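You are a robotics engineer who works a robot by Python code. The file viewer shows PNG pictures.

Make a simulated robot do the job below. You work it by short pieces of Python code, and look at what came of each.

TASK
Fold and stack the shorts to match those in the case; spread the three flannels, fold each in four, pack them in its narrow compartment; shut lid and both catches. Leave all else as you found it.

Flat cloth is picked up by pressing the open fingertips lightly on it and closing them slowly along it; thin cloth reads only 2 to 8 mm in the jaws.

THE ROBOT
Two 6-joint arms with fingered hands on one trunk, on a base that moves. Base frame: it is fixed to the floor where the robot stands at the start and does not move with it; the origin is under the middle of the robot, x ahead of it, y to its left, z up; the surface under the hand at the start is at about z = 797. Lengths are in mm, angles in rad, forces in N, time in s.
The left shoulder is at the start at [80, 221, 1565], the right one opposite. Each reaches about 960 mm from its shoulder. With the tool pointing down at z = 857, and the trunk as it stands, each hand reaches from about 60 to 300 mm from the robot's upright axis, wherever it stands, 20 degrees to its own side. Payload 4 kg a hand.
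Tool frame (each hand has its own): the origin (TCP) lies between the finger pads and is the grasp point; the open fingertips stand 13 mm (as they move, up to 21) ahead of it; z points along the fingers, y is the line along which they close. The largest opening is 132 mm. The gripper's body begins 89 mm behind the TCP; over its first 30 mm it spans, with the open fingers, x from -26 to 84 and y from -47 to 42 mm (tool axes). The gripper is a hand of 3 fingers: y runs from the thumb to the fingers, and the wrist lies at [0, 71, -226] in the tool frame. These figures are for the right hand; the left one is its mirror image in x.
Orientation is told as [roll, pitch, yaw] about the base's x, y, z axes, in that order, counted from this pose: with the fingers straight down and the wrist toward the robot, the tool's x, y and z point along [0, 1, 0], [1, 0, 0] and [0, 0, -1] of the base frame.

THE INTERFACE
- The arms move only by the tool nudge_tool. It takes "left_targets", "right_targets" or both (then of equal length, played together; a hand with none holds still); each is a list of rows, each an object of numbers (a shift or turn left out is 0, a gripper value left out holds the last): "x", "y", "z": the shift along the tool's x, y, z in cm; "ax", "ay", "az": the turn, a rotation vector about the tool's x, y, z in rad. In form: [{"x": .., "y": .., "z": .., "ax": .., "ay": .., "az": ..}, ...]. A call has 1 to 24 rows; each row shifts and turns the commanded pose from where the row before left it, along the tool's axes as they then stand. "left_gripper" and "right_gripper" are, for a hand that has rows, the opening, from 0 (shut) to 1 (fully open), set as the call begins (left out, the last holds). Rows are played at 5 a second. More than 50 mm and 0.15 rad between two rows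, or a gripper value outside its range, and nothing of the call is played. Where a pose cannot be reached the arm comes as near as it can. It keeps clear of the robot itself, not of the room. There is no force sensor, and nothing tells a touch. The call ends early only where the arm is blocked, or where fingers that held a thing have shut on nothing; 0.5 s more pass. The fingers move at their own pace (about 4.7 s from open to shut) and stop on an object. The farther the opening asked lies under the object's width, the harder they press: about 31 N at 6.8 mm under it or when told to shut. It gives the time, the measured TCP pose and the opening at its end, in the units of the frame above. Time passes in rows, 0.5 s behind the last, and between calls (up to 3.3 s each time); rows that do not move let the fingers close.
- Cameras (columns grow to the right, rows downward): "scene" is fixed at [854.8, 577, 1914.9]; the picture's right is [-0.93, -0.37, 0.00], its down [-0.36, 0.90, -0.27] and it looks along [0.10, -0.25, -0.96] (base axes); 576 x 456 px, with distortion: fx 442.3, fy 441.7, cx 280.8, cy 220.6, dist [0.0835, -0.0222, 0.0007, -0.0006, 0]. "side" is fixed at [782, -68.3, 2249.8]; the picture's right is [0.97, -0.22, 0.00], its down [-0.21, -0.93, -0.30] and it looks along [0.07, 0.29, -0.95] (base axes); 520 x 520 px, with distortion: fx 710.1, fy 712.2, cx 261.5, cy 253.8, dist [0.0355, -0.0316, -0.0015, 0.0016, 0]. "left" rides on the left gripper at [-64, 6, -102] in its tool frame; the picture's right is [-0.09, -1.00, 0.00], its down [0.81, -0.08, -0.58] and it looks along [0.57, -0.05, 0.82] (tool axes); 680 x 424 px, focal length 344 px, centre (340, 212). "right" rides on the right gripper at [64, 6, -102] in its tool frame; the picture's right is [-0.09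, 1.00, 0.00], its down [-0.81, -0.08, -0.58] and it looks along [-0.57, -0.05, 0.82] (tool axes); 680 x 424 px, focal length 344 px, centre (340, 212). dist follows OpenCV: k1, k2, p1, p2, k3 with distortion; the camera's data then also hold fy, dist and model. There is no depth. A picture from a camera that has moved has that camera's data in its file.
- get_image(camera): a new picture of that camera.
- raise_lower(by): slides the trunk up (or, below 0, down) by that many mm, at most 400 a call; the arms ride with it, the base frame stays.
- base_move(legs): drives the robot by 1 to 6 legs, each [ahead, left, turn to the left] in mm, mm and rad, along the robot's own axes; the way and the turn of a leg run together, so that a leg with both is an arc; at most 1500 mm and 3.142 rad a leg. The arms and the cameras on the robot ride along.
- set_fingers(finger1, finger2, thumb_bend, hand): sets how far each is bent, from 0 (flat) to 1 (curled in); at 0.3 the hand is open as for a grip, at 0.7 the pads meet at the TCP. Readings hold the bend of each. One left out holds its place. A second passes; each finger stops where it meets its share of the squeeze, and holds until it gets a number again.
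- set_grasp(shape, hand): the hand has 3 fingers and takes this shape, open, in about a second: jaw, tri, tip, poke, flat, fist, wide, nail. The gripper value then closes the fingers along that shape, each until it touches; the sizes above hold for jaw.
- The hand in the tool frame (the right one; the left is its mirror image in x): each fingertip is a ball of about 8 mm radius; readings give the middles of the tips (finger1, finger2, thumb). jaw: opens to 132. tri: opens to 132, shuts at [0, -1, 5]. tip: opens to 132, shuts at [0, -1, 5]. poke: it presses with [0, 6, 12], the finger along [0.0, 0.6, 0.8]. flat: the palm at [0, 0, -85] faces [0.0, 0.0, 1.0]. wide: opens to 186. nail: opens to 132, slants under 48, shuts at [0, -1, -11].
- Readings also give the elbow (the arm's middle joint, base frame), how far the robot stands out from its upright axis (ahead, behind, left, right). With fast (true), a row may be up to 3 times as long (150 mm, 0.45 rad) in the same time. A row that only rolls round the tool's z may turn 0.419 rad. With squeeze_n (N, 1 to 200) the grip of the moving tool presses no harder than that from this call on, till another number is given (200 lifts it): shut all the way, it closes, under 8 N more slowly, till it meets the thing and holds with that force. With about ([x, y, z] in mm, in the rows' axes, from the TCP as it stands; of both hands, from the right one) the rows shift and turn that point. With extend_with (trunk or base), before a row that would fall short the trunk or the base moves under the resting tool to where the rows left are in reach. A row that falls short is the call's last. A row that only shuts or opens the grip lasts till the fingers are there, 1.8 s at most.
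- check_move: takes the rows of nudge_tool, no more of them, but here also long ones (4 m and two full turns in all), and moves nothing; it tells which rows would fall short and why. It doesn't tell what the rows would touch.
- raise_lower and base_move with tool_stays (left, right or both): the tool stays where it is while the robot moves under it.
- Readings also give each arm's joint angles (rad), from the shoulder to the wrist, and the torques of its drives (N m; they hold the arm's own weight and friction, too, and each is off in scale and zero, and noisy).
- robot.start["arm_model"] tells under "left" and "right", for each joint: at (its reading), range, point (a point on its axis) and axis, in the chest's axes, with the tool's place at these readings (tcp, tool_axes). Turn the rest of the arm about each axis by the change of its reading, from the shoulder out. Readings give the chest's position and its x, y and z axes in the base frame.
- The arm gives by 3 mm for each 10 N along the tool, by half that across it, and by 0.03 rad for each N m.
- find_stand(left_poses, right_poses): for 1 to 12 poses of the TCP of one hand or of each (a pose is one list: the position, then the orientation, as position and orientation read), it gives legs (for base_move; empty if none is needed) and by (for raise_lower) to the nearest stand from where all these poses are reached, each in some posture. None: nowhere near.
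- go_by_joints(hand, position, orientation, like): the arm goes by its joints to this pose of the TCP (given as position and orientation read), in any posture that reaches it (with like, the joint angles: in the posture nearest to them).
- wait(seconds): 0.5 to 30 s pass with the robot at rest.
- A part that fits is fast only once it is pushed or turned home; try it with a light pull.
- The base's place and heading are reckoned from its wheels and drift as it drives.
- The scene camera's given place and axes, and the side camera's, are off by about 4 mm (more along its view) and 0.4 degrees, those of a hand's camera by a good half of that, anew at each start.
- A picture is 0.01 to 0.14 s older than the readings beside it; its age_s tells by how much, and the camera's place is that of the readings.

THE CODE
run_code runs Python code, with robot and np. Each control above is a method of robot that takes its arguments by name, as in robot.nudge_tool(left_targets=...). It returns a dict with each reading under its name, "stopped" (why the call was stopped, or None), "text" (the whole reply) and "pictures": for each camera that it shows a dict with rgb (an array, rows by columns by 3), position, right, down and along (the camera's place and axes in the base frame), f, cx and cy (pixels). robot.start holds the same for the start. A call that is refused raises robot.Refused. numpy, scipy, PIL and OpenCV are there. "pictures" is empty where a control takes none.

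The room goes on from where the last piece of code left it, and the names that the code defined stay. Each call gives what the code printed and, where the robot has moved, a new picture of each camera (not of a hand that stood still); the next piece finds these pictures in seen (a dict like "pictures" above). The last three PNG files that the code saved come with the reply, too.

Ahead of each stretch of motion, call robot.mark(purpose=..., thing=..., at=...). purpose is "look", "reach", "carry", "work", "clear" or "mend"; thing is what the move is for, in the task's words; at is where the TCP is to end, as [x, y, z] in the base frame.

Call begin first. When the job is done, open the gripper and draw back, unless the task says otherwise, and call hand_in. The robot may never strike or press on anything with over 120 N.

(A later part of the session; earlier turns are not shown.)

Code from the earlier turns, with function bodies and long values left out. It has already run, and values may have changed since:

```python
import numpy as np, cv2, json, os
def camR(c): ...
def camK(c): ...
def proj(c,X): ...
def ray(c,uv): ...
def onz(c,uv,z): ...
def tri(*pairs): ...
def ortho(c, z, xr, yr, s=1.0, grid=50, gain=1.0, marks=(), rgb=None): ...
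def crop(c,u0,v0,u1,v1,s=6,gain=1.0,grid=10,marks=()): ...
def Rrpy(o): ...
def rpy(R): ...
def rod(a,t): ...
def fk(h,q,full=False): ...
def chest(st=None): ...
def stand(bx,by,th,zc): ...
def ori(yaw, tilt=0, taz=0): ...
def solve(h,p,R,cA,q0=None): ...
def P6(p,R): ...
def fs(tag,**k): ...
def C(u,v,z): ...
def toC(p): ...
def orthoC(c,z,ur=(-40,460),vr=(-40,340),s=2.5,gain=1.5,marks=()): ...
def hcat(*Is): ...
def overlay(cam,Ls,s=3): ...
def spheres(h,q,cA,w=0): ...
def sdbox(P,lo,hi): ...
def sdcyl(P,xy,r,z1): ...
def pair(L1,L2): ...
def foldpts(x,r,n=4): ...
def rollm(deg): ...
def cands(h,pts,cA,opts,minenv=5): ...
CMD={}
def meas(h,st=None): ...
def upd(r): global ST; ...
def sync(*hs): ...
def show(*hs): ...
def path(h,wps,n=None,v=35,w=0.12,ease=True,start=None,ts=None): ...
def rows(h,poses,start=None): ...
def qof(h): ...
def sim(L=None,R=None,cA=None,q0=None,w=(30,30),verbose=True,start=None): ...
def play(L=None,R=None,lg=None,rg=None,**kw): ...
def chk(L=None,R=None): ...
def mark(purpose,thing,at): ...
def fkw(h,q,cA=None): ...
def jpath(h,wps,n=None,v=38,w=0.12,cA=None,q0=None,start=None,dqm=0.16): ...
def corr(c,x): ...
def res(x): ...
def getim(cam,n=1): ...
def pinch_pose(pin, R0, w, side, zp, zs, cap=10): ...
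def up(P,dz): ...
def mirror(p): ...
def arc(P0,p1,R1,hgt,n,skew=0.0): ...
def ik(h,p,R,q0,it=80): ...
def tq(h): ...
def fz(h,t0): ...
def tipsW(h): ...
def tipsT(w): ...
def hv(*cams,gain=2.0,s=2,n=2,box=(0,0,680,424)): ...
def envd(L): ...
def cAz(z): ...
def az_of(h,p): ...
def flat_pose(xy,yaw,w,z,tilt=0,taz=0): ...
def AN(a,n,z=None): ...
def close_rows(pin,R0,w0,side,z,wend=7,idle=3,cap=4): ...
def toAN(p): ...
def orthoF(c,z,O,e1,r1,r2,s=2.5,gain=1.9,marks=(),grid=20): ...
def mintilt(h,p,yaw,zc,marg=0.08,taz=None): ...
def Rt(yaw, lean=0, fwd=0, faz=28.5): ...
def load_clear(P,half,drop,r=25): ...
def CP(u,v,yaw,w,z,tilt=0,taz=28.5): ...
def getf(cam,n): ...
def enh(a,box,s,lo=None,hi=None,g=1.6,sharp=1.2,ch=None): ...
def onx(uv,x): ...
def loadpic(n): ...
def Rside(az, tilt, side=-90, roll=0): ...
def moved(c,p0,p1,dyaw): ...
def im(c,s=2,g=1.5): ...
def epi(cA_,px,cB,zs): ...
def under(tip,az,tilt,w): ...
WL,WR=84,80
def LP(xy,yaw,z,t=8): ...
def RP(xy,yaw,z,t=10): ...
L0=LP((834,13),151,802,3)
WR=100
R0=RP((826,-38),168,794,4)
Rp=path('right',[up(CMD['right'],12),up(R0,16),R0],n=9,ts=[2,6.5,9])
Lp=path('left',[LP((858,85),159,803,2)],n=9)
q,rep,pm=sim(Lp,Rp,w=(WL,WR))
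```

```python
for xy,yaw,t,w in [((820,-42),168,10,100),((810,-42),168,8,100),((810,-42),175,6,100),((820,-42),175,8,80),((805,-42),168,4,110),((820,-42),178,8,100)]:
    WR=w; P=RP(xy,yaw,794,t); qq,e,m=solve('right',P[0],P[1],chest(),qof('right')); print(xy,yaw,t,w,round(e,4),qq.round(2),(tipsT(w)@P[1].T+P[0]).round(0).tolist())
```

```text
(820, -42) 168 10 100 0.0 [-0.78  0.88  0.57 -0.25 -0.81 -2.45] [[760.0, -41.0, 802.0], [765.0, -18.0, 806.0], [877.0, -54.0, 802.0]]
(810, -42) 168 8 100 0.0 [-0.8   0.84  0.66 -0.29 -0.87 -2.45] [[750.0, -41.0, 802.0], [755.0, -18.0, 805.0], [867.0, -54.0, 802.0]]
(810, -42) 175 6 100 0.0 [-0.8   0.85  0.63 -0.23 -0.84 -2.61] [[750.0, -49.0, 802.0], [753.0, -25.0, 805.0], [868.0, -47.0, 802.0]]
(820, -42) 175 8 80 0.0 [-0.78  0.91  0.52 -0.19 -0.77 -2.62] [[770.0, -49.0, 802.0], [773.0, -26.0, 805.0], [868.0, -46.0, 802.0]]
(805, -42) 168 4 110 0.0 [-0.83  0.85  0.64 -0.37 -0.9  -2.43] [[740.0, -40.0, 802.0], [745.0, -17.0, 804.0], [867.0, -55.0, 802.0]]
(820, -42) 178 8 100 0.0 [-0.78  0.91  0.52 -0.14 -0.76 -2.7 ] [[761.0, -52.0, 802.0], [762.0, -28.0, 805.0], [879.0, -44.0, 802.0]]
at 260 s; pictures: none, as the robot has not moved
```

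```python
WR=100
R0=RP((822,-36),174,793.5,10)
Rp=path('right',[up(CMD['right'],12),up(R0,16),R0],n=9,ts=[2,6.5,9])
Lp=path('left',[LP((858,85),159,803,2)],n=9)
q,rep,pm=sim(Lp,Rp,w=(WL,WR))
if max(rep[h]['err'] for h in rep)<1e-3 and pm[0]>10:
    mark('mend','orange flannel: pin it',R0[0])
    t0=tq('right'); r=play(Lp,Rp,rg=WR); show(); print(tipsW('left').round(1),tipsW('right').round(1),fz('right',t0))
    L1=LP((868,140),165,802,2)
    Lq=path('left',[L1],n=9); Rq=path('right',[RP((818,-88),170,793.5,9)],n=9)
    sim(Lq,Rq,w=(WL,WR))
    mark('work','orange flannel: spread',L1[0])
    r=play(Lq,Rq); show()
    S=getim('scene',2); D=getim('side',2)
    hcat(ortho(S,801,(620,1060),(-220,220),s=2,gain=1.5),ortho(D,801,(620,1060),(-220,220),s=2,gain=1.5)).save('a.png')
```

```text
left n 9 {'err': 0.0, 'marg': 0.172, 'env': (46, 'heapg', 0), 'dq': 0.01, 'step': 0.207, 'rot': 0.0, 'sing': 1.274} q [ 0.45  0.25  1.66  0.24 -1.28  2.83]
right n 9 {'err': 0.0, 'marg': 0.394, 'env': (57, 'bottle', 0), 'dq': 0.053, 'step': 31.213, 'rot': 0.043, 'sing': 0.75} q [-0.78  0.92  0.5  -0.17 -0.75 -2.59]
arm gap (67, 5)
left [857.3  85.9 816.9] err [-0.5  0.7  1. ] [-0.    -0.001 -0.005] w 82.8 tips [[-12.3, 50.5, 5.6], [12.5, 48.5, 3.7], [-0.5, -50.7, 3.6]] q [0.452, 0.244, 0.0, 1.67, 0.244, -1.279, 2.824] tq [-0.1, 13.81, -0.85, 8.46, 0.3, 0.5, -0.07]
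right [823.7 -35.8 813.1] err [2.  0.8 5.9] [ 0.004 -0.012  0.002] w 99.7 tips [[11.4, 60.6, 4.7], [-11.8, 58.4, 5.6], [-0.3, -58.4, 4.2]] q [-0.78, 0.897, 0.0, 0.555, -0.164, -0.768, -2.602] tq [-0.38, 15.98, 0.58, 0.24, -0.25, 0.13, 0.04]
t 262.8 stopped None chest [163.3, -24.4, 1320.6] base [159.3, -23.3, -0.486]
[[814.5 115.5 811.9]
 [807.5  91.8 814.7]
 [904.6  67.9 812.2]] [[762.2 -39.9 807.8]
 [766.8 -17.3 811. ]
 [881.8 -40.7 807.7]] (array([-0.66, -3.1 , -1.97,  0.42,  0.34, -0.05]), 4.4)
left n 9 {'err': 0.0, 'marg': 0.172, 'env': (21, 'heapg', 8), 'dq': 0.014, 'step': 7.708, 'rot': 0.014, 'sing': 1.265} q [ 0.55  0.27  1.63  0.24 -1.27  2.83]
right n 9 {'err': 0.0, 'marg': 0.395, 'env': (74, 'bottle', 8), 'dq': 0.057, 'step': 7.182, 'rot': 0.01, 'sing': 0.751} q [-0.72  0.81  0.71 -0.18 -0.86 -2.61]
arm gap (73, 0)
left [867.5 141.5 815. ] err [-0.2  1.3  0.1] [-0.001 -0.003 -0.006] w 83.2 tips [[-12.3, 50.5, 5.6], [11.9, 50.0, 5.3], [-0.5, -50.7, 3.6]] q [0.557, 0.262, 0.0, 1.641, 0.246, -1.265, 2.82] tq [-0.3, 14.24, -1.01, 9.07, 0.36, 0.65, -0.05]
right [820.4 -86.3 813.4] err [2.8 2.2 6.3] [ 0.003 -0.01   0.007] w 91.8 tips [[12.6, 54.4, 5.6], [-12.2, 52.7, 5.9], [0.2, -54.9, 3.2]] q [-0.717, 0.796, 0.0, 0.75, -0.168, -0.869, -2.62] tq [0.59, 14.25, 0.56, -0.76, -0.94, -0.88, -0.06]
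t 265.2 stopped None chest [164.0, -23.8, 1320.5] base [159.3, -23.3, -0.486]
at 265 s; pictures: scene, right, left, side, a.png
```

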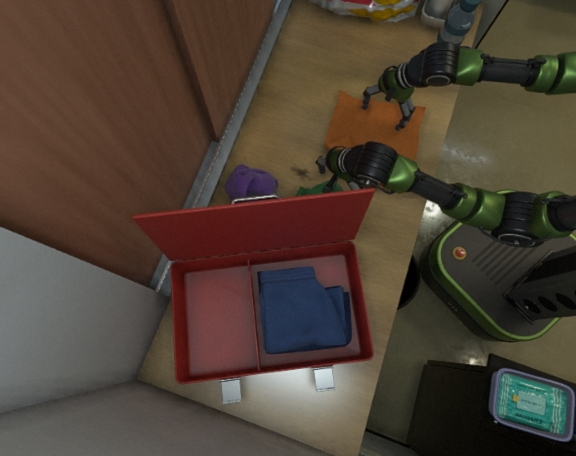

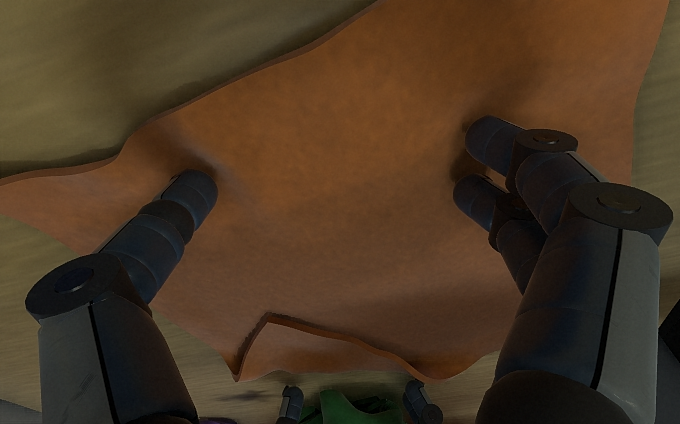

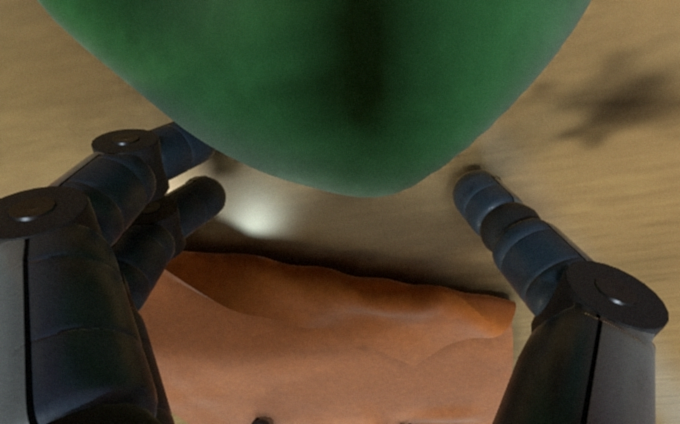

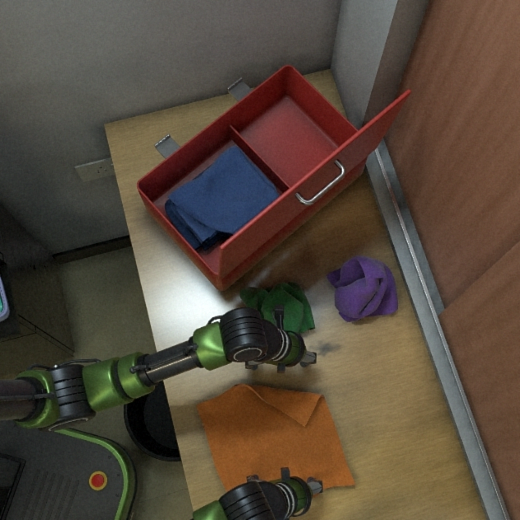

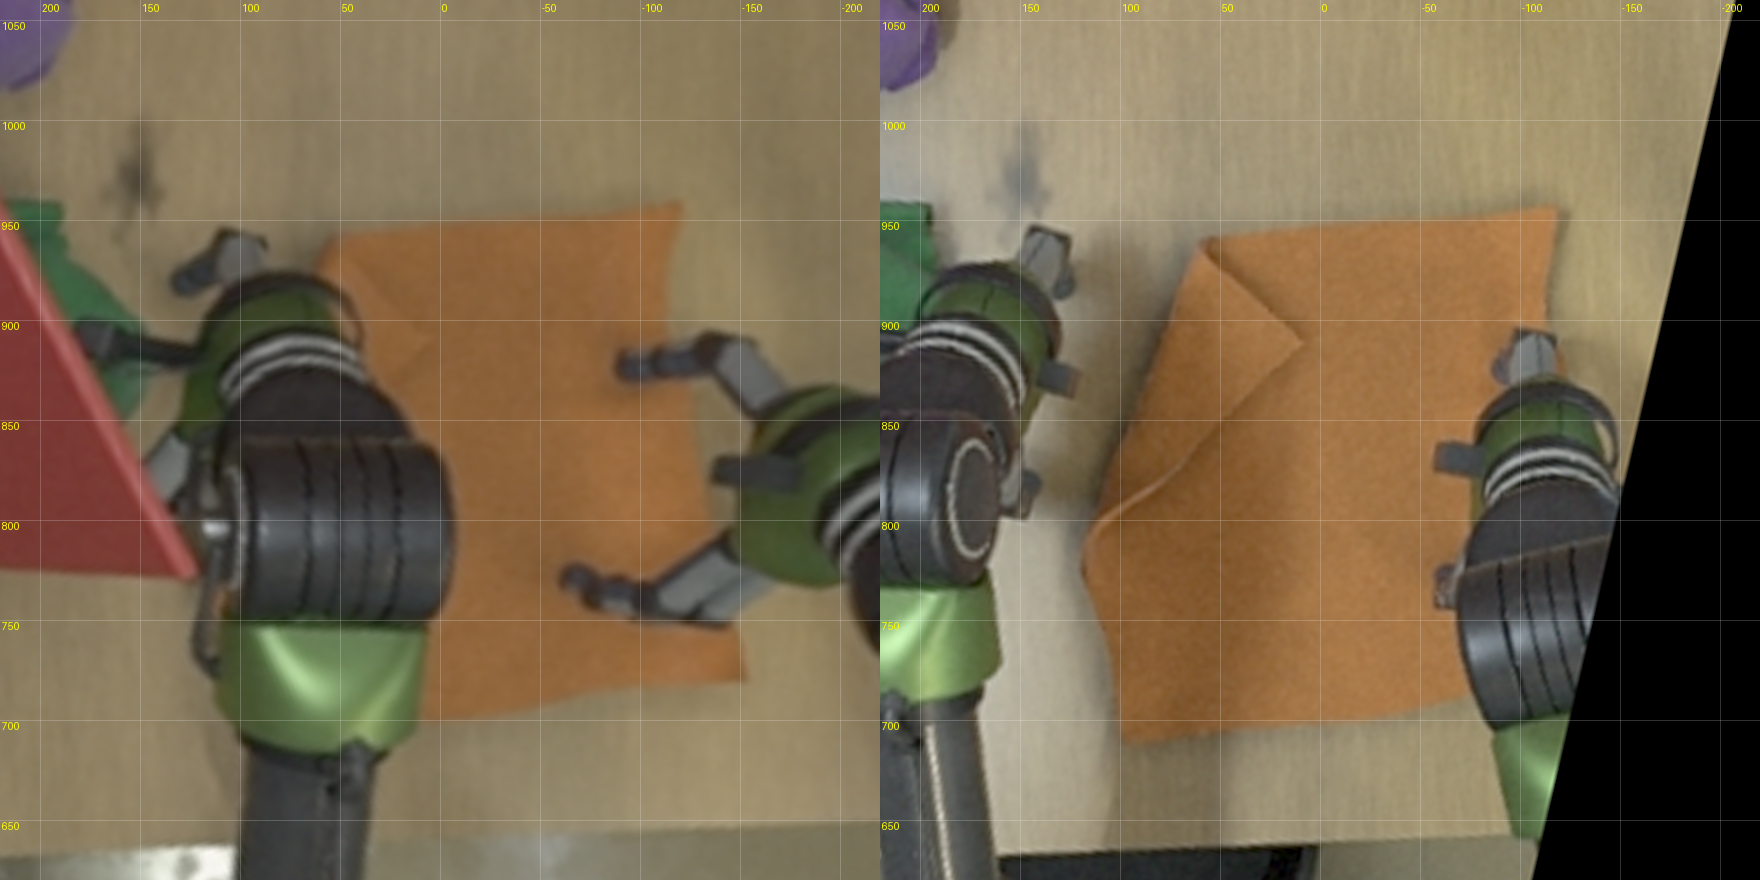

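```python
Ra=getim('right',2); La=getim('left',2); D=getim('side',3)
crop(Ra,220,290,480,400,6,gain=2.8,grid=10).save('a.png')
hcat(crop(D,220,375,335,440,7,gain=1.6,grid=10),crop(La,150,230,530,400,2,gain=2.5,grid=20)).save('b.png')
```

```text
at 265 s; pictures: a.png, b.png
```

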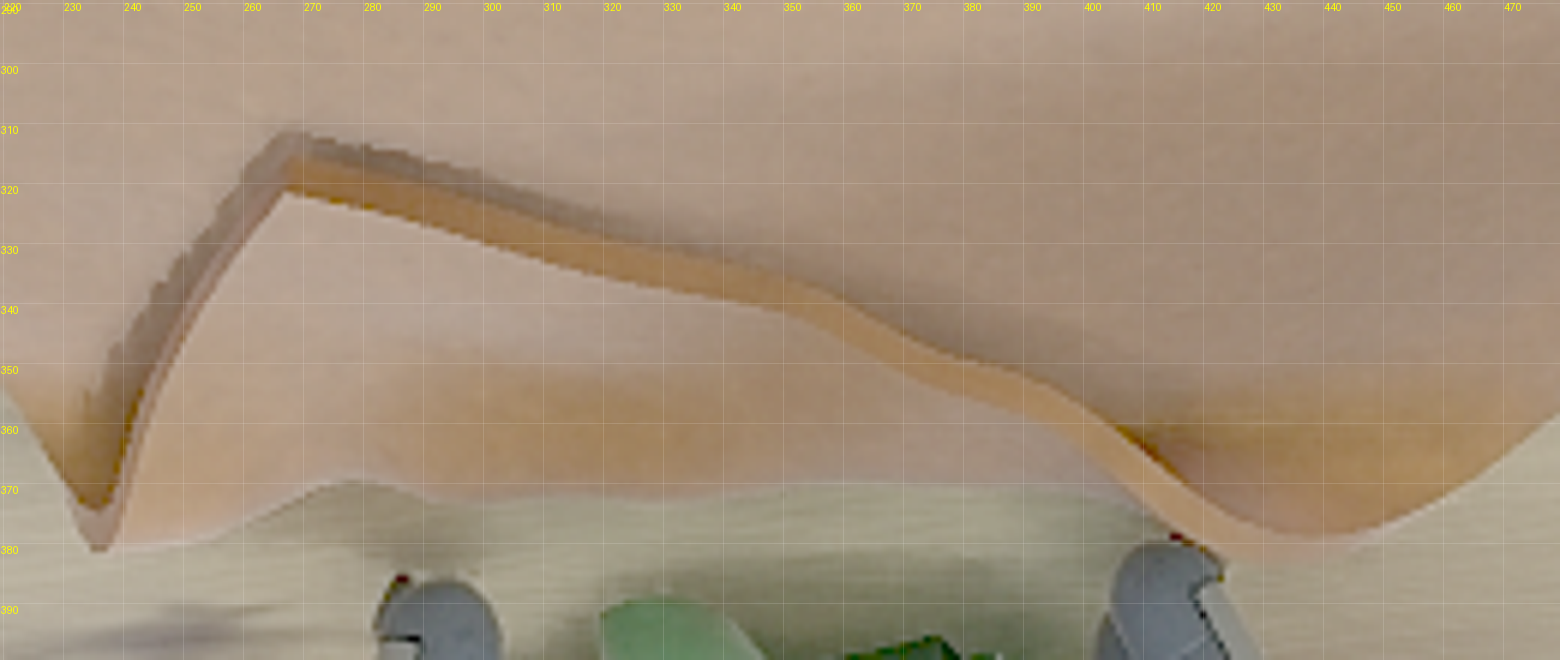

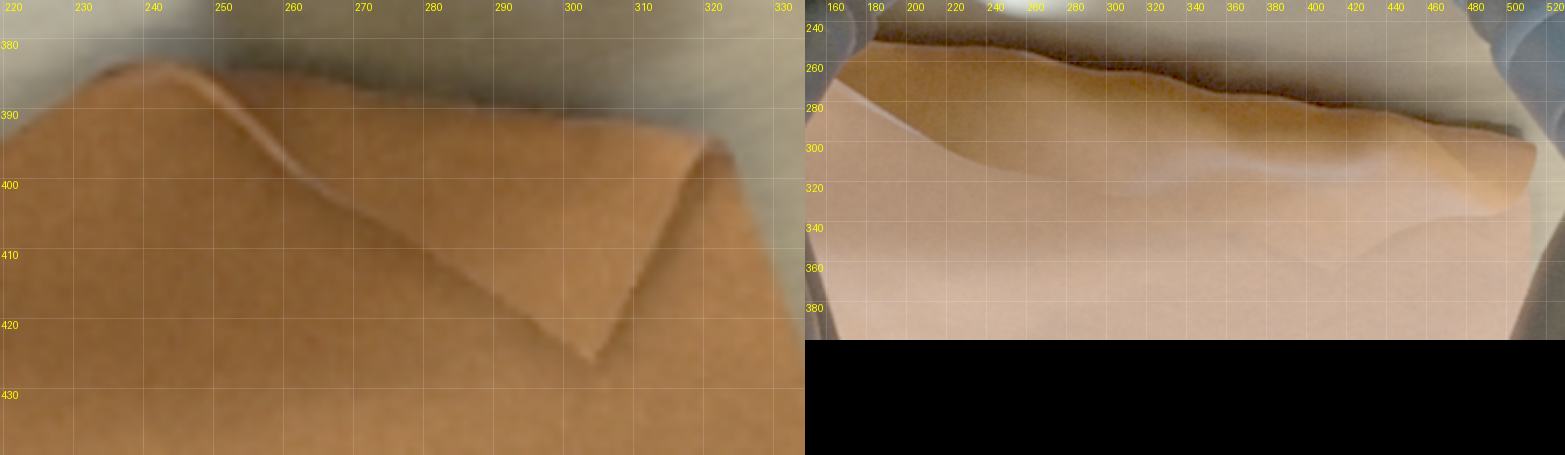

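```python
def curve3(cA_,pa,cB,pb,zs=np.arange(795,860,.5)):
    pb=np.array(pb,float); out=[]
    for px in pa:
        best=(1e9,)
        for z in zs:
            P=onz(cA_,px,z); u=np.array(proj(cB,np.array([P[0],P[1],z])))
            for a,b in zip(pb[:-1],pb[1:]):
                t=np.clip((u-a)@(b-a)/((b-a)@(b-a)),0,1); d=np.linalg.norm(u-a-t*(b-a))
                if d<best[0]: best=(d,P[0],P[1],z)
        out.append(np.round(best,1))
    return np.array(out)
print(curve3(D,[(304.5,426),(290,416.5),(275,407),(262,398.5),(254,391),(247,386)],Ra,[(267,321),(300,330),(330,337),(355,342),(375,353),(395,361),(415,377),(430,383),(450,377)]))
print(tri((D,(321,395)),(Ra,(236,381))))
```

```text
[[3.000e-01 8.895e+02 8.900e+00 8.015e+02]
 [1.000e-01 8.660e+02 3.310e+01 8.020e+02]
 [1.000e-01 8.412e+02 5.760e+01 8.035e+02]
 [2.000e-01 8.196e+02 7.880e+01 8.120e+02]
 [2.000e-01 8.073e+02 9.620e+01 8.165e+02]
 [1.000e-01 7.959e+02 1.094e+02 8.125e+02]]
(array([934.3,  59.4, 812.6]), [1.2, 1.2])
at 265 s; pictures: none, as the robot has not moved
```

```python
def fpose(xy,z,R,w,side='fingers'):
    W=tipsT(w)@R.T
    P=W[:2].mean(0) if side=='fingers' else W[2]; zl=W[:2,2].min() if side=='fingers' else W[2,2]
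    return np.array([xy[0]-P[0],xy[1]-P[1],z+8-zl]),R
WL=84; Rp_=Rt(165,18,0)
P0=fpose((793,62),801.5,Rp_,WL)
Lp=path('left',[up(CMD['left'],22),fpose((795,95),835,Rp_,WL),P0],n=10,ts=[2.5,6.5,10])
Lp+=path('left',[fpose((835,86),801.5,Rp_,WL),fpose((885,104),801.5,Rp_,WL),fpose((935,132),803,Rp_,WL),fpose((955,138),815,Rp_,WL)],n=12,start=P0)
q,rep,pm=sim(Lp,None,w=(WL,WR))
print((tipsT(WL)@P0[1].T+P0[0]).round(1))
if rep['left']['err']<1e-3 and pm[0]>10:
    mark('work','orange flannel: spread the folded corner',Lp[-1][0])
    r=play(Lp,None); show()
    S=getim('scene',2); D=getim('side',2)
    hcat(ortho(S,801,(620,1060),(-220,220),s=2,gain=1.5),ortho(D,801,(620,1060),(-220,220),s=2,gain=1.5)).save('a.png')
    hv('right',s=2,gain=2.5,n=1).save('b.png')
```

```text
left n 22 {'err': 0.0, 'marg': 0.019, 'env': (15, 'heapg', 19), 'dq': 0.117, 'step': 26.976, 'rot': 0.102, 'sing': 0.842} q [ 0.54  0.43  1.38  0.36 -0.85  2.73]
arm gap (84, 9)
[[789.9  50.4 809.5]
 [796.1  73.6 809.5]
 [885.5  37.2 842.5]]
left [999.3 126.3 843.4] err [-0.2  0.2 -0.5] [-0.     0.005 -0.007] w 83.2 tips [[-12.3, 50.5, 5.6], [11.9, 50.0, 5.3], [-0.5, -50.7, 3.6]] q [0.541, 0.428, 0.0, 1.382, 0.363, -0.857, 2.721] tq [0.25, 18.68, -0.78, 9.27, 0.49, 0.9, -0.1]
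right [820.3 -86.4 813.2] err [2.7 2.1 6.1] [ 0.003 -0.01   0.007] w 90.7 tips [[12.6, 54.4, 5.6], [-12.2, 52.7, 5.9], [0.2, -54.9, 3.2]] q [-0.717, 0.794, 0.0, 0.752, -0.169, -0.869, -2.618] tq [0.94, 15.4, 0.21, -0.29, -0.71, -0.89, 0.01]
t 270.1 stopped None chest [164.4, -23.9, 1320.5] base [159.4, -23.3, -0.486]
at 270 s; pictures: scene, left, side, a.png, b.png
```

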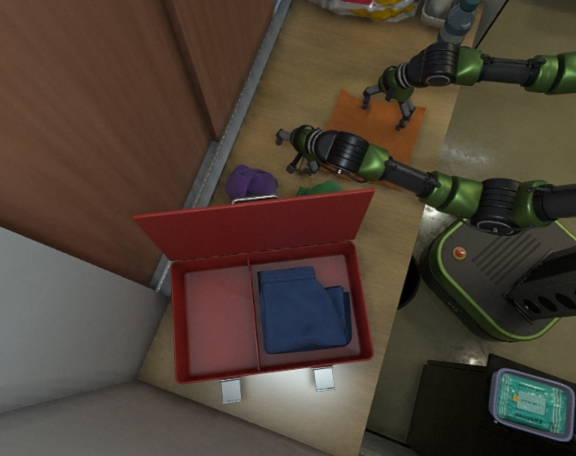

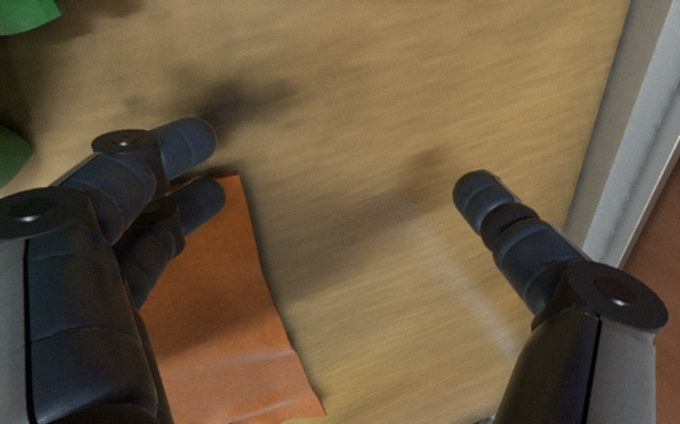

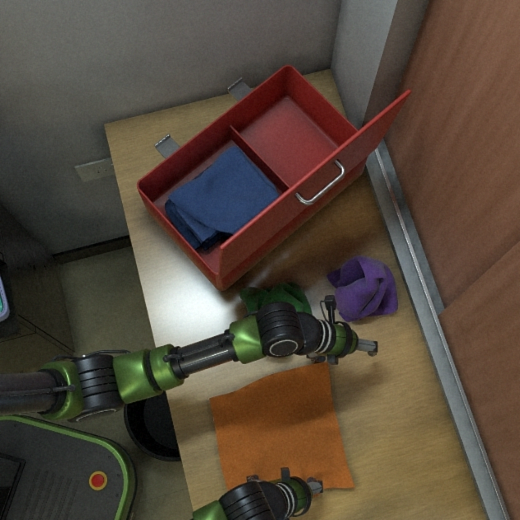

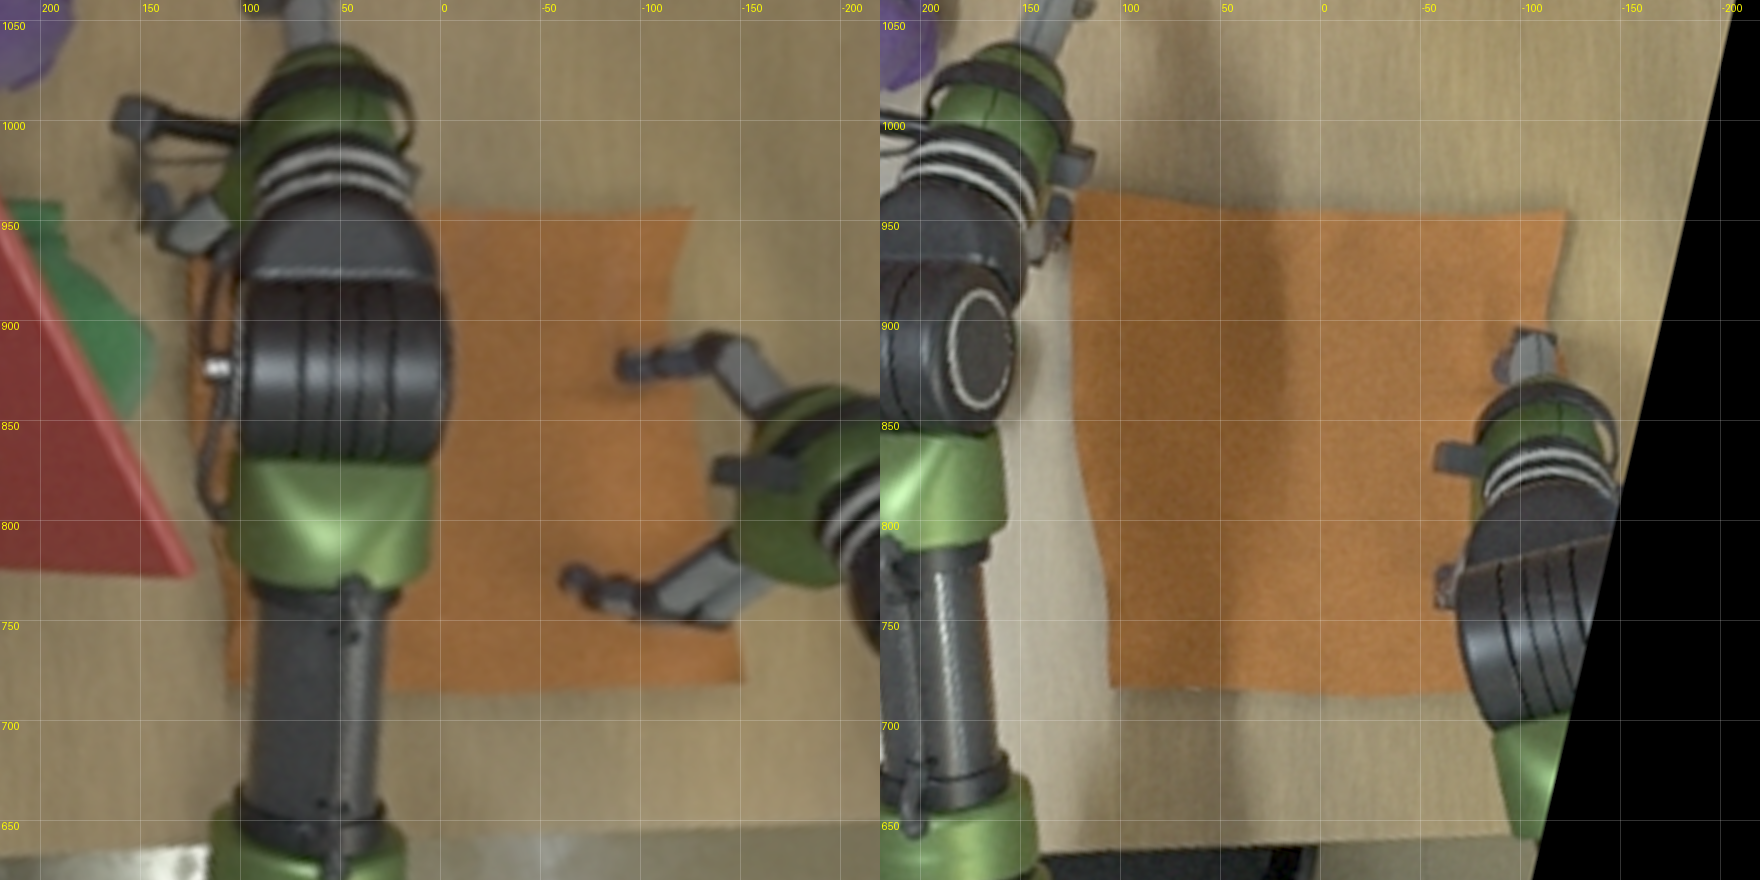

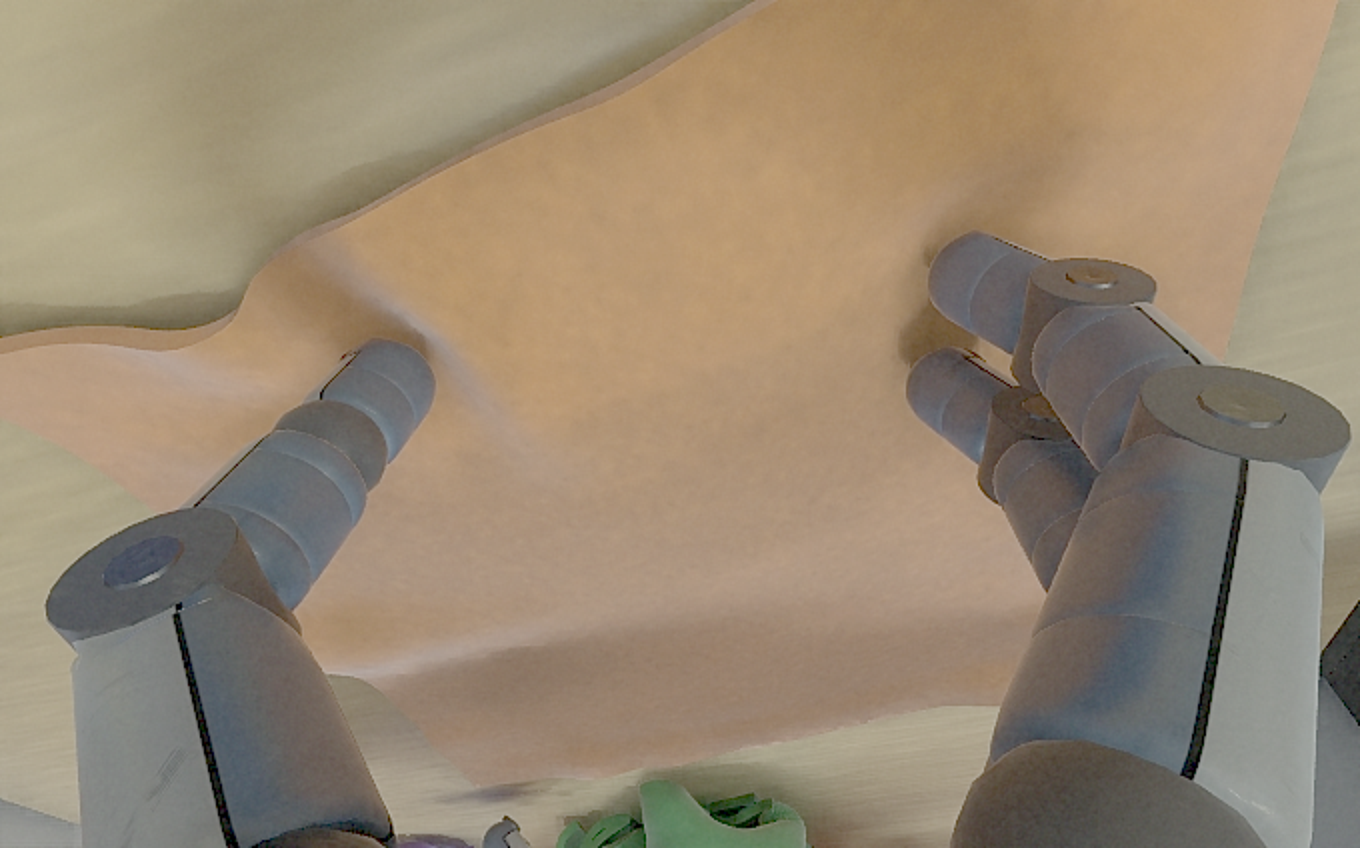

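```python
W1=34
PL0=pinch_pose((768,76),ori(165),W1,'thumb',797,797,4); PR0=pinch_pose((770,-124),ori(186),W1,'thumb',797,797,4)
Lp=path('left',[up(CMD['left'],30),((860,95,880),Rt(165,8,0)),up(PL0,45)],n=13,ts=[2,7,13])
Rp=path('right',[up(CMD['right'],35),up(PR0,50),up(PR0,45)],n=13,ts=[4,11,13])
q,rep,pm=sim(Lp,Rp,w=(60,60))
if max(rep[h]['err'] for h in rep)<1e-3 and pm[0]>10:
    mark('reach','orange flannel: near corners',PL0[0])
    r=play(Lp,Rp,lg=W1,rg=W1); show()
    S=getim('scene',2); D=getim('side',2); La=getim('left',1); Ra=getim('right',1)
    hcat(ortho(S,800,(620,1060),(-220,220),s=2,gain=1.5),ortho(D,800,(620,1060),(-220,220),s=2,gain=1.5)).save('a.png')
    hcat(ortho(La,800,(660,1000),(-190,170),s=2,gain=1.8),ortho(Ra,800,(660,1000),(-190,170),s=2,gain=2.2)).save('b.png')
```

```text
left n 13 {'err': 0.0, 'marg': 0.003, 'env': (27, 'heapg', 0), 'dq': 0.137, 'step': 43.247, 'rot': 0.04, 'sing': 0.874} q [ 0.39 -0.01  2.11  0.1  -1.44  3.  ]
right n 13 {'err': 0.022, 'marg': 0.0, 'env': (33, 'bottle', 9), 'dq': 0.117, 'step': 20.412, 'rot': 0.054, 'sing': 0.88, 'first_bad': 9.0} q [-0.71  0.55  1.32 -0.07 -1.21 -3.  ]
arm gap (117, 12)
at 270 s; pictures: none, as the robot has not moved
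```

```python
YL,YR=160,181
PL0=pinch_pose((766,74),ori(YL),W1,'thumb',797,797,4); PR0=pinch_pose((770,-126),ori(YR),W1,'thumb',797,797,4)
Lp=path('left',[up(CMD['left'],30),((860,95,880),Rt(161,8,0)),up(PL0,45)],n=14,ts=[2,7,13])
Rp=path('right',[up(CMD['right'],35),up(PR0,50),up(PR0,45)],n=14,ts=[4,11,13])
q,rep,pm=sim(Lp,Rp,w=(60,60))
if max(rep[h]['err'] for h in rep)<1e-3 and pm[0]>10:
    mark('reach','orange flannel: near corners',PL0[0])
    r=play(Lp,Rp,lg=W1,rg=W1); show()
    S=getim('scene',2); D=getim('side',2); La=getim('left',1); Ra=getim('right',1)
    hcat(ortho(S,800,(620,1060),(-220,220),s=2,gain=1.5),ortho(D,800,(620,1060),(-220,220),s=2,gain=1.5)).save('a.png')
    hcat(ortho(La,800,(660,1000),(-190,170),s=2,gain=1.8),ortho(Ra,800,(660,1000),(-190,170),s=2,gain=2.2)).save('b.png')
```

```text
left n 14 {'err': 0.0, 'marg': 0.091, 'env': (26, 'heapg', 0), 'dq': 0.127, 'step': 40.318, 'rot': 0.04, 'sing': 0.872} q [ 0.4  -0.01  2.11  0.16 -1.45  2.91]
right n 14 {'err': 0.0, 'marg': 0.077, 'env': (32, 'bottle', 10), 'dq': 0.107, 'step': 18.694, 'rot': 0.038, 'sing': 0.878} q [-0.72  0.55  1.32 -0.14 -1.22 -2.92]
arm gap (117, 13)
STOPPED time_s: 271.6
left_position: [952.6, 114.9, 878.1]
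left_orientation: [-0.009, 0.234, 2.845]
left_width: 33.5
left_shape: jaw
left_bend: [0.6, 0.61, 0.6]
left_fingertips: [[-11.8, 24.0, 5.0], [11.5, 23.4, 4.7], [0.1, -25.0, 3.3]]
left_joint angles: [0.518, 0.363, 0.0, 1.611, 0.29, -1.082, 2.798]
left_joint torques: [0.31, 17.23, -0.75, 8.64, 0.57, 0.83, -0.08]
left_elbow: [504.0, 138.0, 984.0]
right_position: [816.6, -88.5, 843.6]
right_orientation: [-0.15, -0.03, 2.979]
right_width: 35.3
right_shape: jaw
right_bend: [0.59, 0.6, 0.59]
right_fingertips: [[12.4, 25.8, 4.7], [-12.3, 25.9, 5.0], [0.4, -25.8, 3.9]]
right_joint angles: [-0.719, 0.775, 0.0, 0.881, -0.161, -0.988, -2.649]
right_joint torques: [-1.04, 21.28, 0.43, 3.52, -0.34, 0.57, 0.22]
right_elbow: [410.0, -191.0, 1079.0]
left joints allow a turn about the tool's z of: [1.745, -0.175]
right joints allow a turn about the tool's z of: [0.698, -0.175]
trunk travel left (down, up): [-573.0, 267.0]
robot x, y, heading: [159.3, -23.3, -0.486]
stands out: [690.0, 290.0, 580.0, 320.0]
chest position: [164.8, -24.5, 1320.5]
chest axes: [[0.8837, -0.468, -0.0025], [0.468, 0.8837, -0.0015], [0.0029, 0.0002, 1.0]]
stopped in row 5 (right hand): the held thing left the tool; the commanded pose is now the measured one
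left [952.6 114.9 878.1] err [210.9  32.1  23.4] [-0.077 -0.258  0.053] w 33.5 tips [[-11.8, 24.0, 5.0], [11.5, 23.4, 4.7], [0.1, -25.0, 3.3]] q [0.518, 0.363, 0.0, 1.611, 0.29, -1.082, 2.798] tq [0.31, 17.23, -0.75, 8.64, 0.57, 0.83, -0.08]
right [816.6 -88.5 843.6] err [ 72.4  38.  -11.1] [ 0.149 -0.016 -0.185] w 35.3 tips [[12.4, 25.8, 4.7], [-12.3, 25.9, 5.0], [0.4, -25.8, 3.9]] q [-0.719, 0.775, 0.0, 0.881, -0.161, -0.988, -2.649] tq [-1.04, 21.28, 0.43, 3.52, -0.34, 0.57, 0.22]
t 271.6 stopped stopped in row 5 (right hand): the held thing left the tool; the commanded pose is now the measured one chest [164.8, -24.5, 1320.5] base [159.3, -23.3, -0.486]
at 272 s; pictures: scene, right, left, side, a.png, b.png
```

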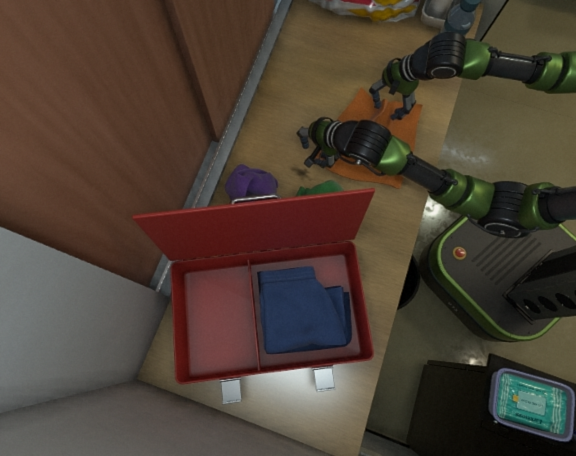

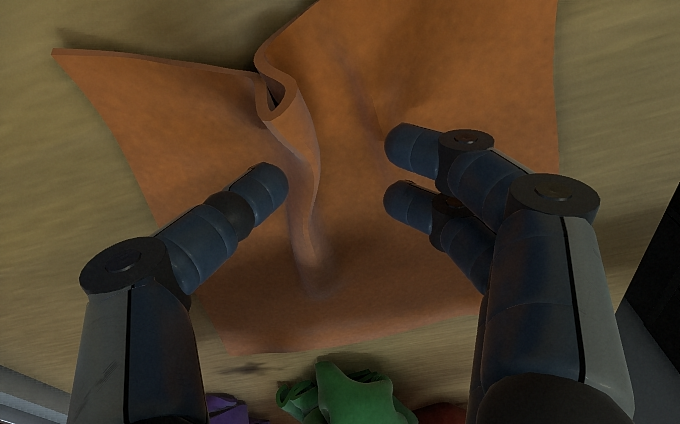

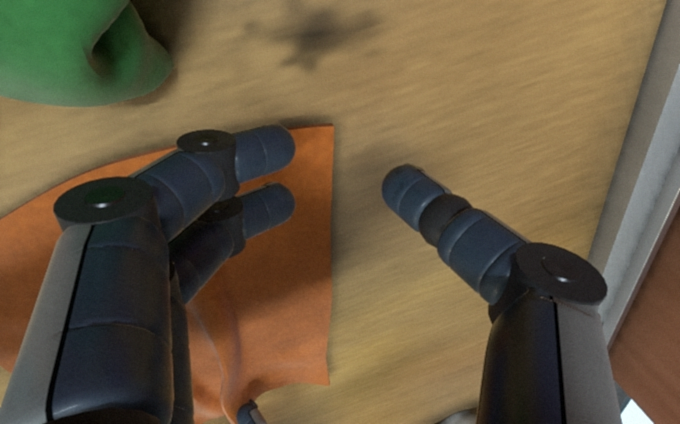

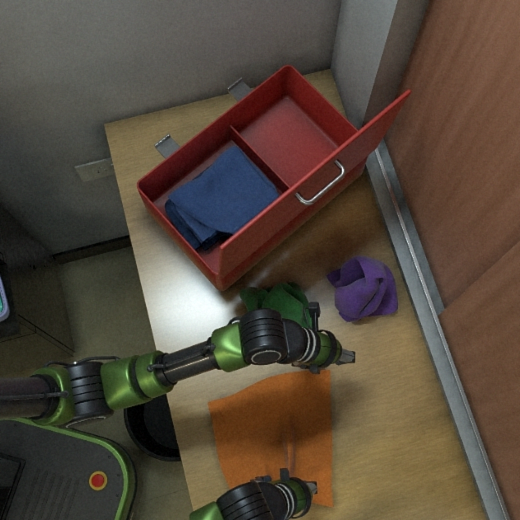

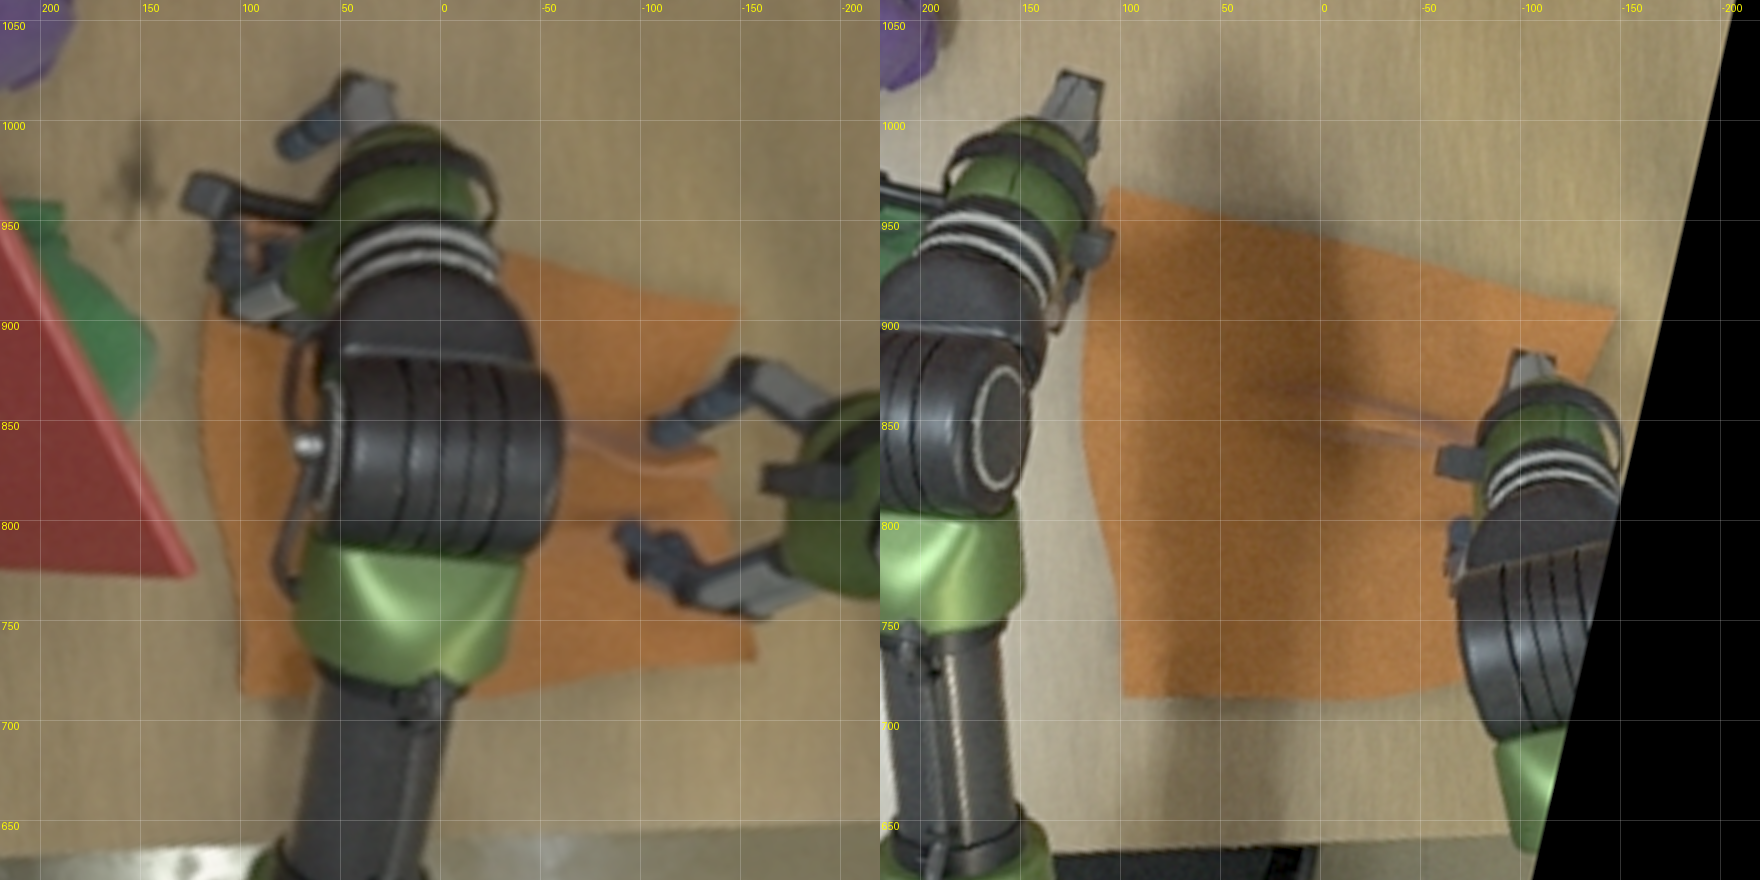

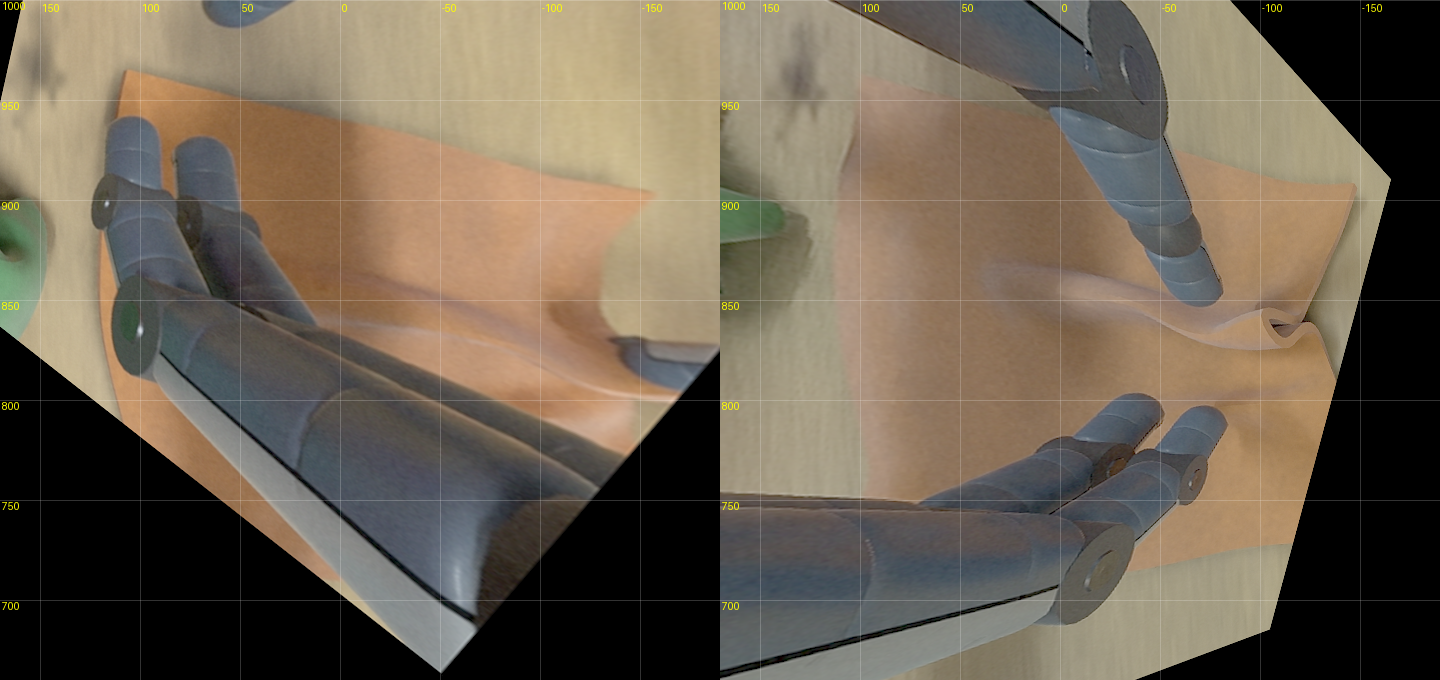

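```python
sync()
WR=44
R0=RP((829,-100),172,796.5,8)
Rp=path('right',[up(R0,22),R0],n=7,ts=[3,7])
Lp=path('left',[((860,95,880),Rt(161,8,0)),up(PL0,45)],n=14)
q,rep,pm=sim(Lp[:7],Rp,w=(34,WR)); print((tipsT(WR)@R0[1].T+R0[0]).round())
Rq=[]
for i,w in enumerate([56,70,84,98,108,108,108]):
    WR=w; Rq.append(RP((829+17*(w-44)/64,-100),172,796.5,8))
sim(Lp[7:],Rq,q0=q,w=(34,100),start={'left':Lp[6],'right':R0})
```

```text
left n 7 {'err': 0.0, 'marg': 0.141, 'env': (37, 'heapg', 0), 'dq': 0.055, 'step': 17.775, 'rot': 0.024, 'sing': 1.1} q [ 0.47  0.17  1.92  0.23 -1.31  2.86]
right n 7 {'err': 0.0, 'marg': 0.309, 'env': (69, 'bottle', 2), 'dq': 0.077, 'step': 8.805, 'rot': 0.016, 'sing': 0.819} q [-0.69  0.89  0.57 -0.14 -0.82 -2.68]
arm gap (126, 6)
[[ 797. -107.  805.]
 [ 800.  -84.  808.]
 [ 859. -104.  804.]]
left n 7 {'err': 0.0, 'marg': 0.092, 'env': (75, 'heapg', 0), 'dq': 0.039, 'step': 18.013, 'rot': 0.025, 'sing': 1.347} q [ 0.4  -0.01  2.11  0.16 -1.46  2.91]
right n 7 {'err': 0.0, 'marg': 0.313, 'env': (70, 'bottle', 0), 'dq': 0.064, 'step': 3.7, 'rot': 0.009, 'sing': 0.678} q [-0.69  1.    0.35 -0.18 -0.68 -2.64]
arm gap (114, 4)
at 272 s; pictures: none, as the robot has not moved
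```

```python
mark('mend','orange flannel: pleat',R0[0])
r=play(Lp[:7],Rp,rg=44)
Rq=[]
for w in list(np.linspace(50,108,10))+[108]:
    WR=w; Rq.append(RP((829+17*(w-44)/64,-100),172,796.5,8))
r=play(Lp[7:],Rq,rg=108); show()
r=play(None,path('right',[up(CMD['right'],22)],n=2,ease=False))
S=getim('scene',2); D=getim('side',2); La=getim('left',1); Ra=getim('right',1)
hcat(ortho(S,800,(620,1060),(-220,220),s=2,gain=1.5),ortho(D,800,(620,1060),(-220,220),s=2,gain=1.5)).save('a.png')
hcat(ortho(La,800,(660,1000),(-190,170),s=2,gain=1.8),ortho(Ra,800,(660,1000),(-190,170),s=2,gain=2.2)).save('b.png')
```

```text
left [742.4  83.1 854.2] err [ 0.7  0.3 -0.5] [ 0.003 -0.003  0.   ] w 33.8 tips [[-11.6, 24.6, 5.5], [11.5, 23.4, 4.7], [-0.5, -25.9, 4.6]] q [0.403, -0.016, 0.0, 2.11, 0.161, -1.447, 2.909] tq [0.26, 9.74, -0.99, 8.53, 0.47, 0.73, -0.09]
right [ 847.6 -100.6  813.7] err [ 2.  -0.1  3.7] [ 0.    -0.002 -0.004] w 37.4 tips [[12.4, 27.7, 4.8], [-11.6, 22.0, 4.9], [0.1, -26.8, 2.7]] q [-0.691, 1.0, 0.0, 0.356, -0.178, -0.684, -2.642] tq [0.17, 19.58, 0.3, 0.56, -0.39, 0.47, 0.0]
t 276.9 stopped None chest [163.5, -24.3, 1320.5] base [159.4, -23.3, -0.486]
at 278 s; pictures: scene, right, left, side, a.png, b.png
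```

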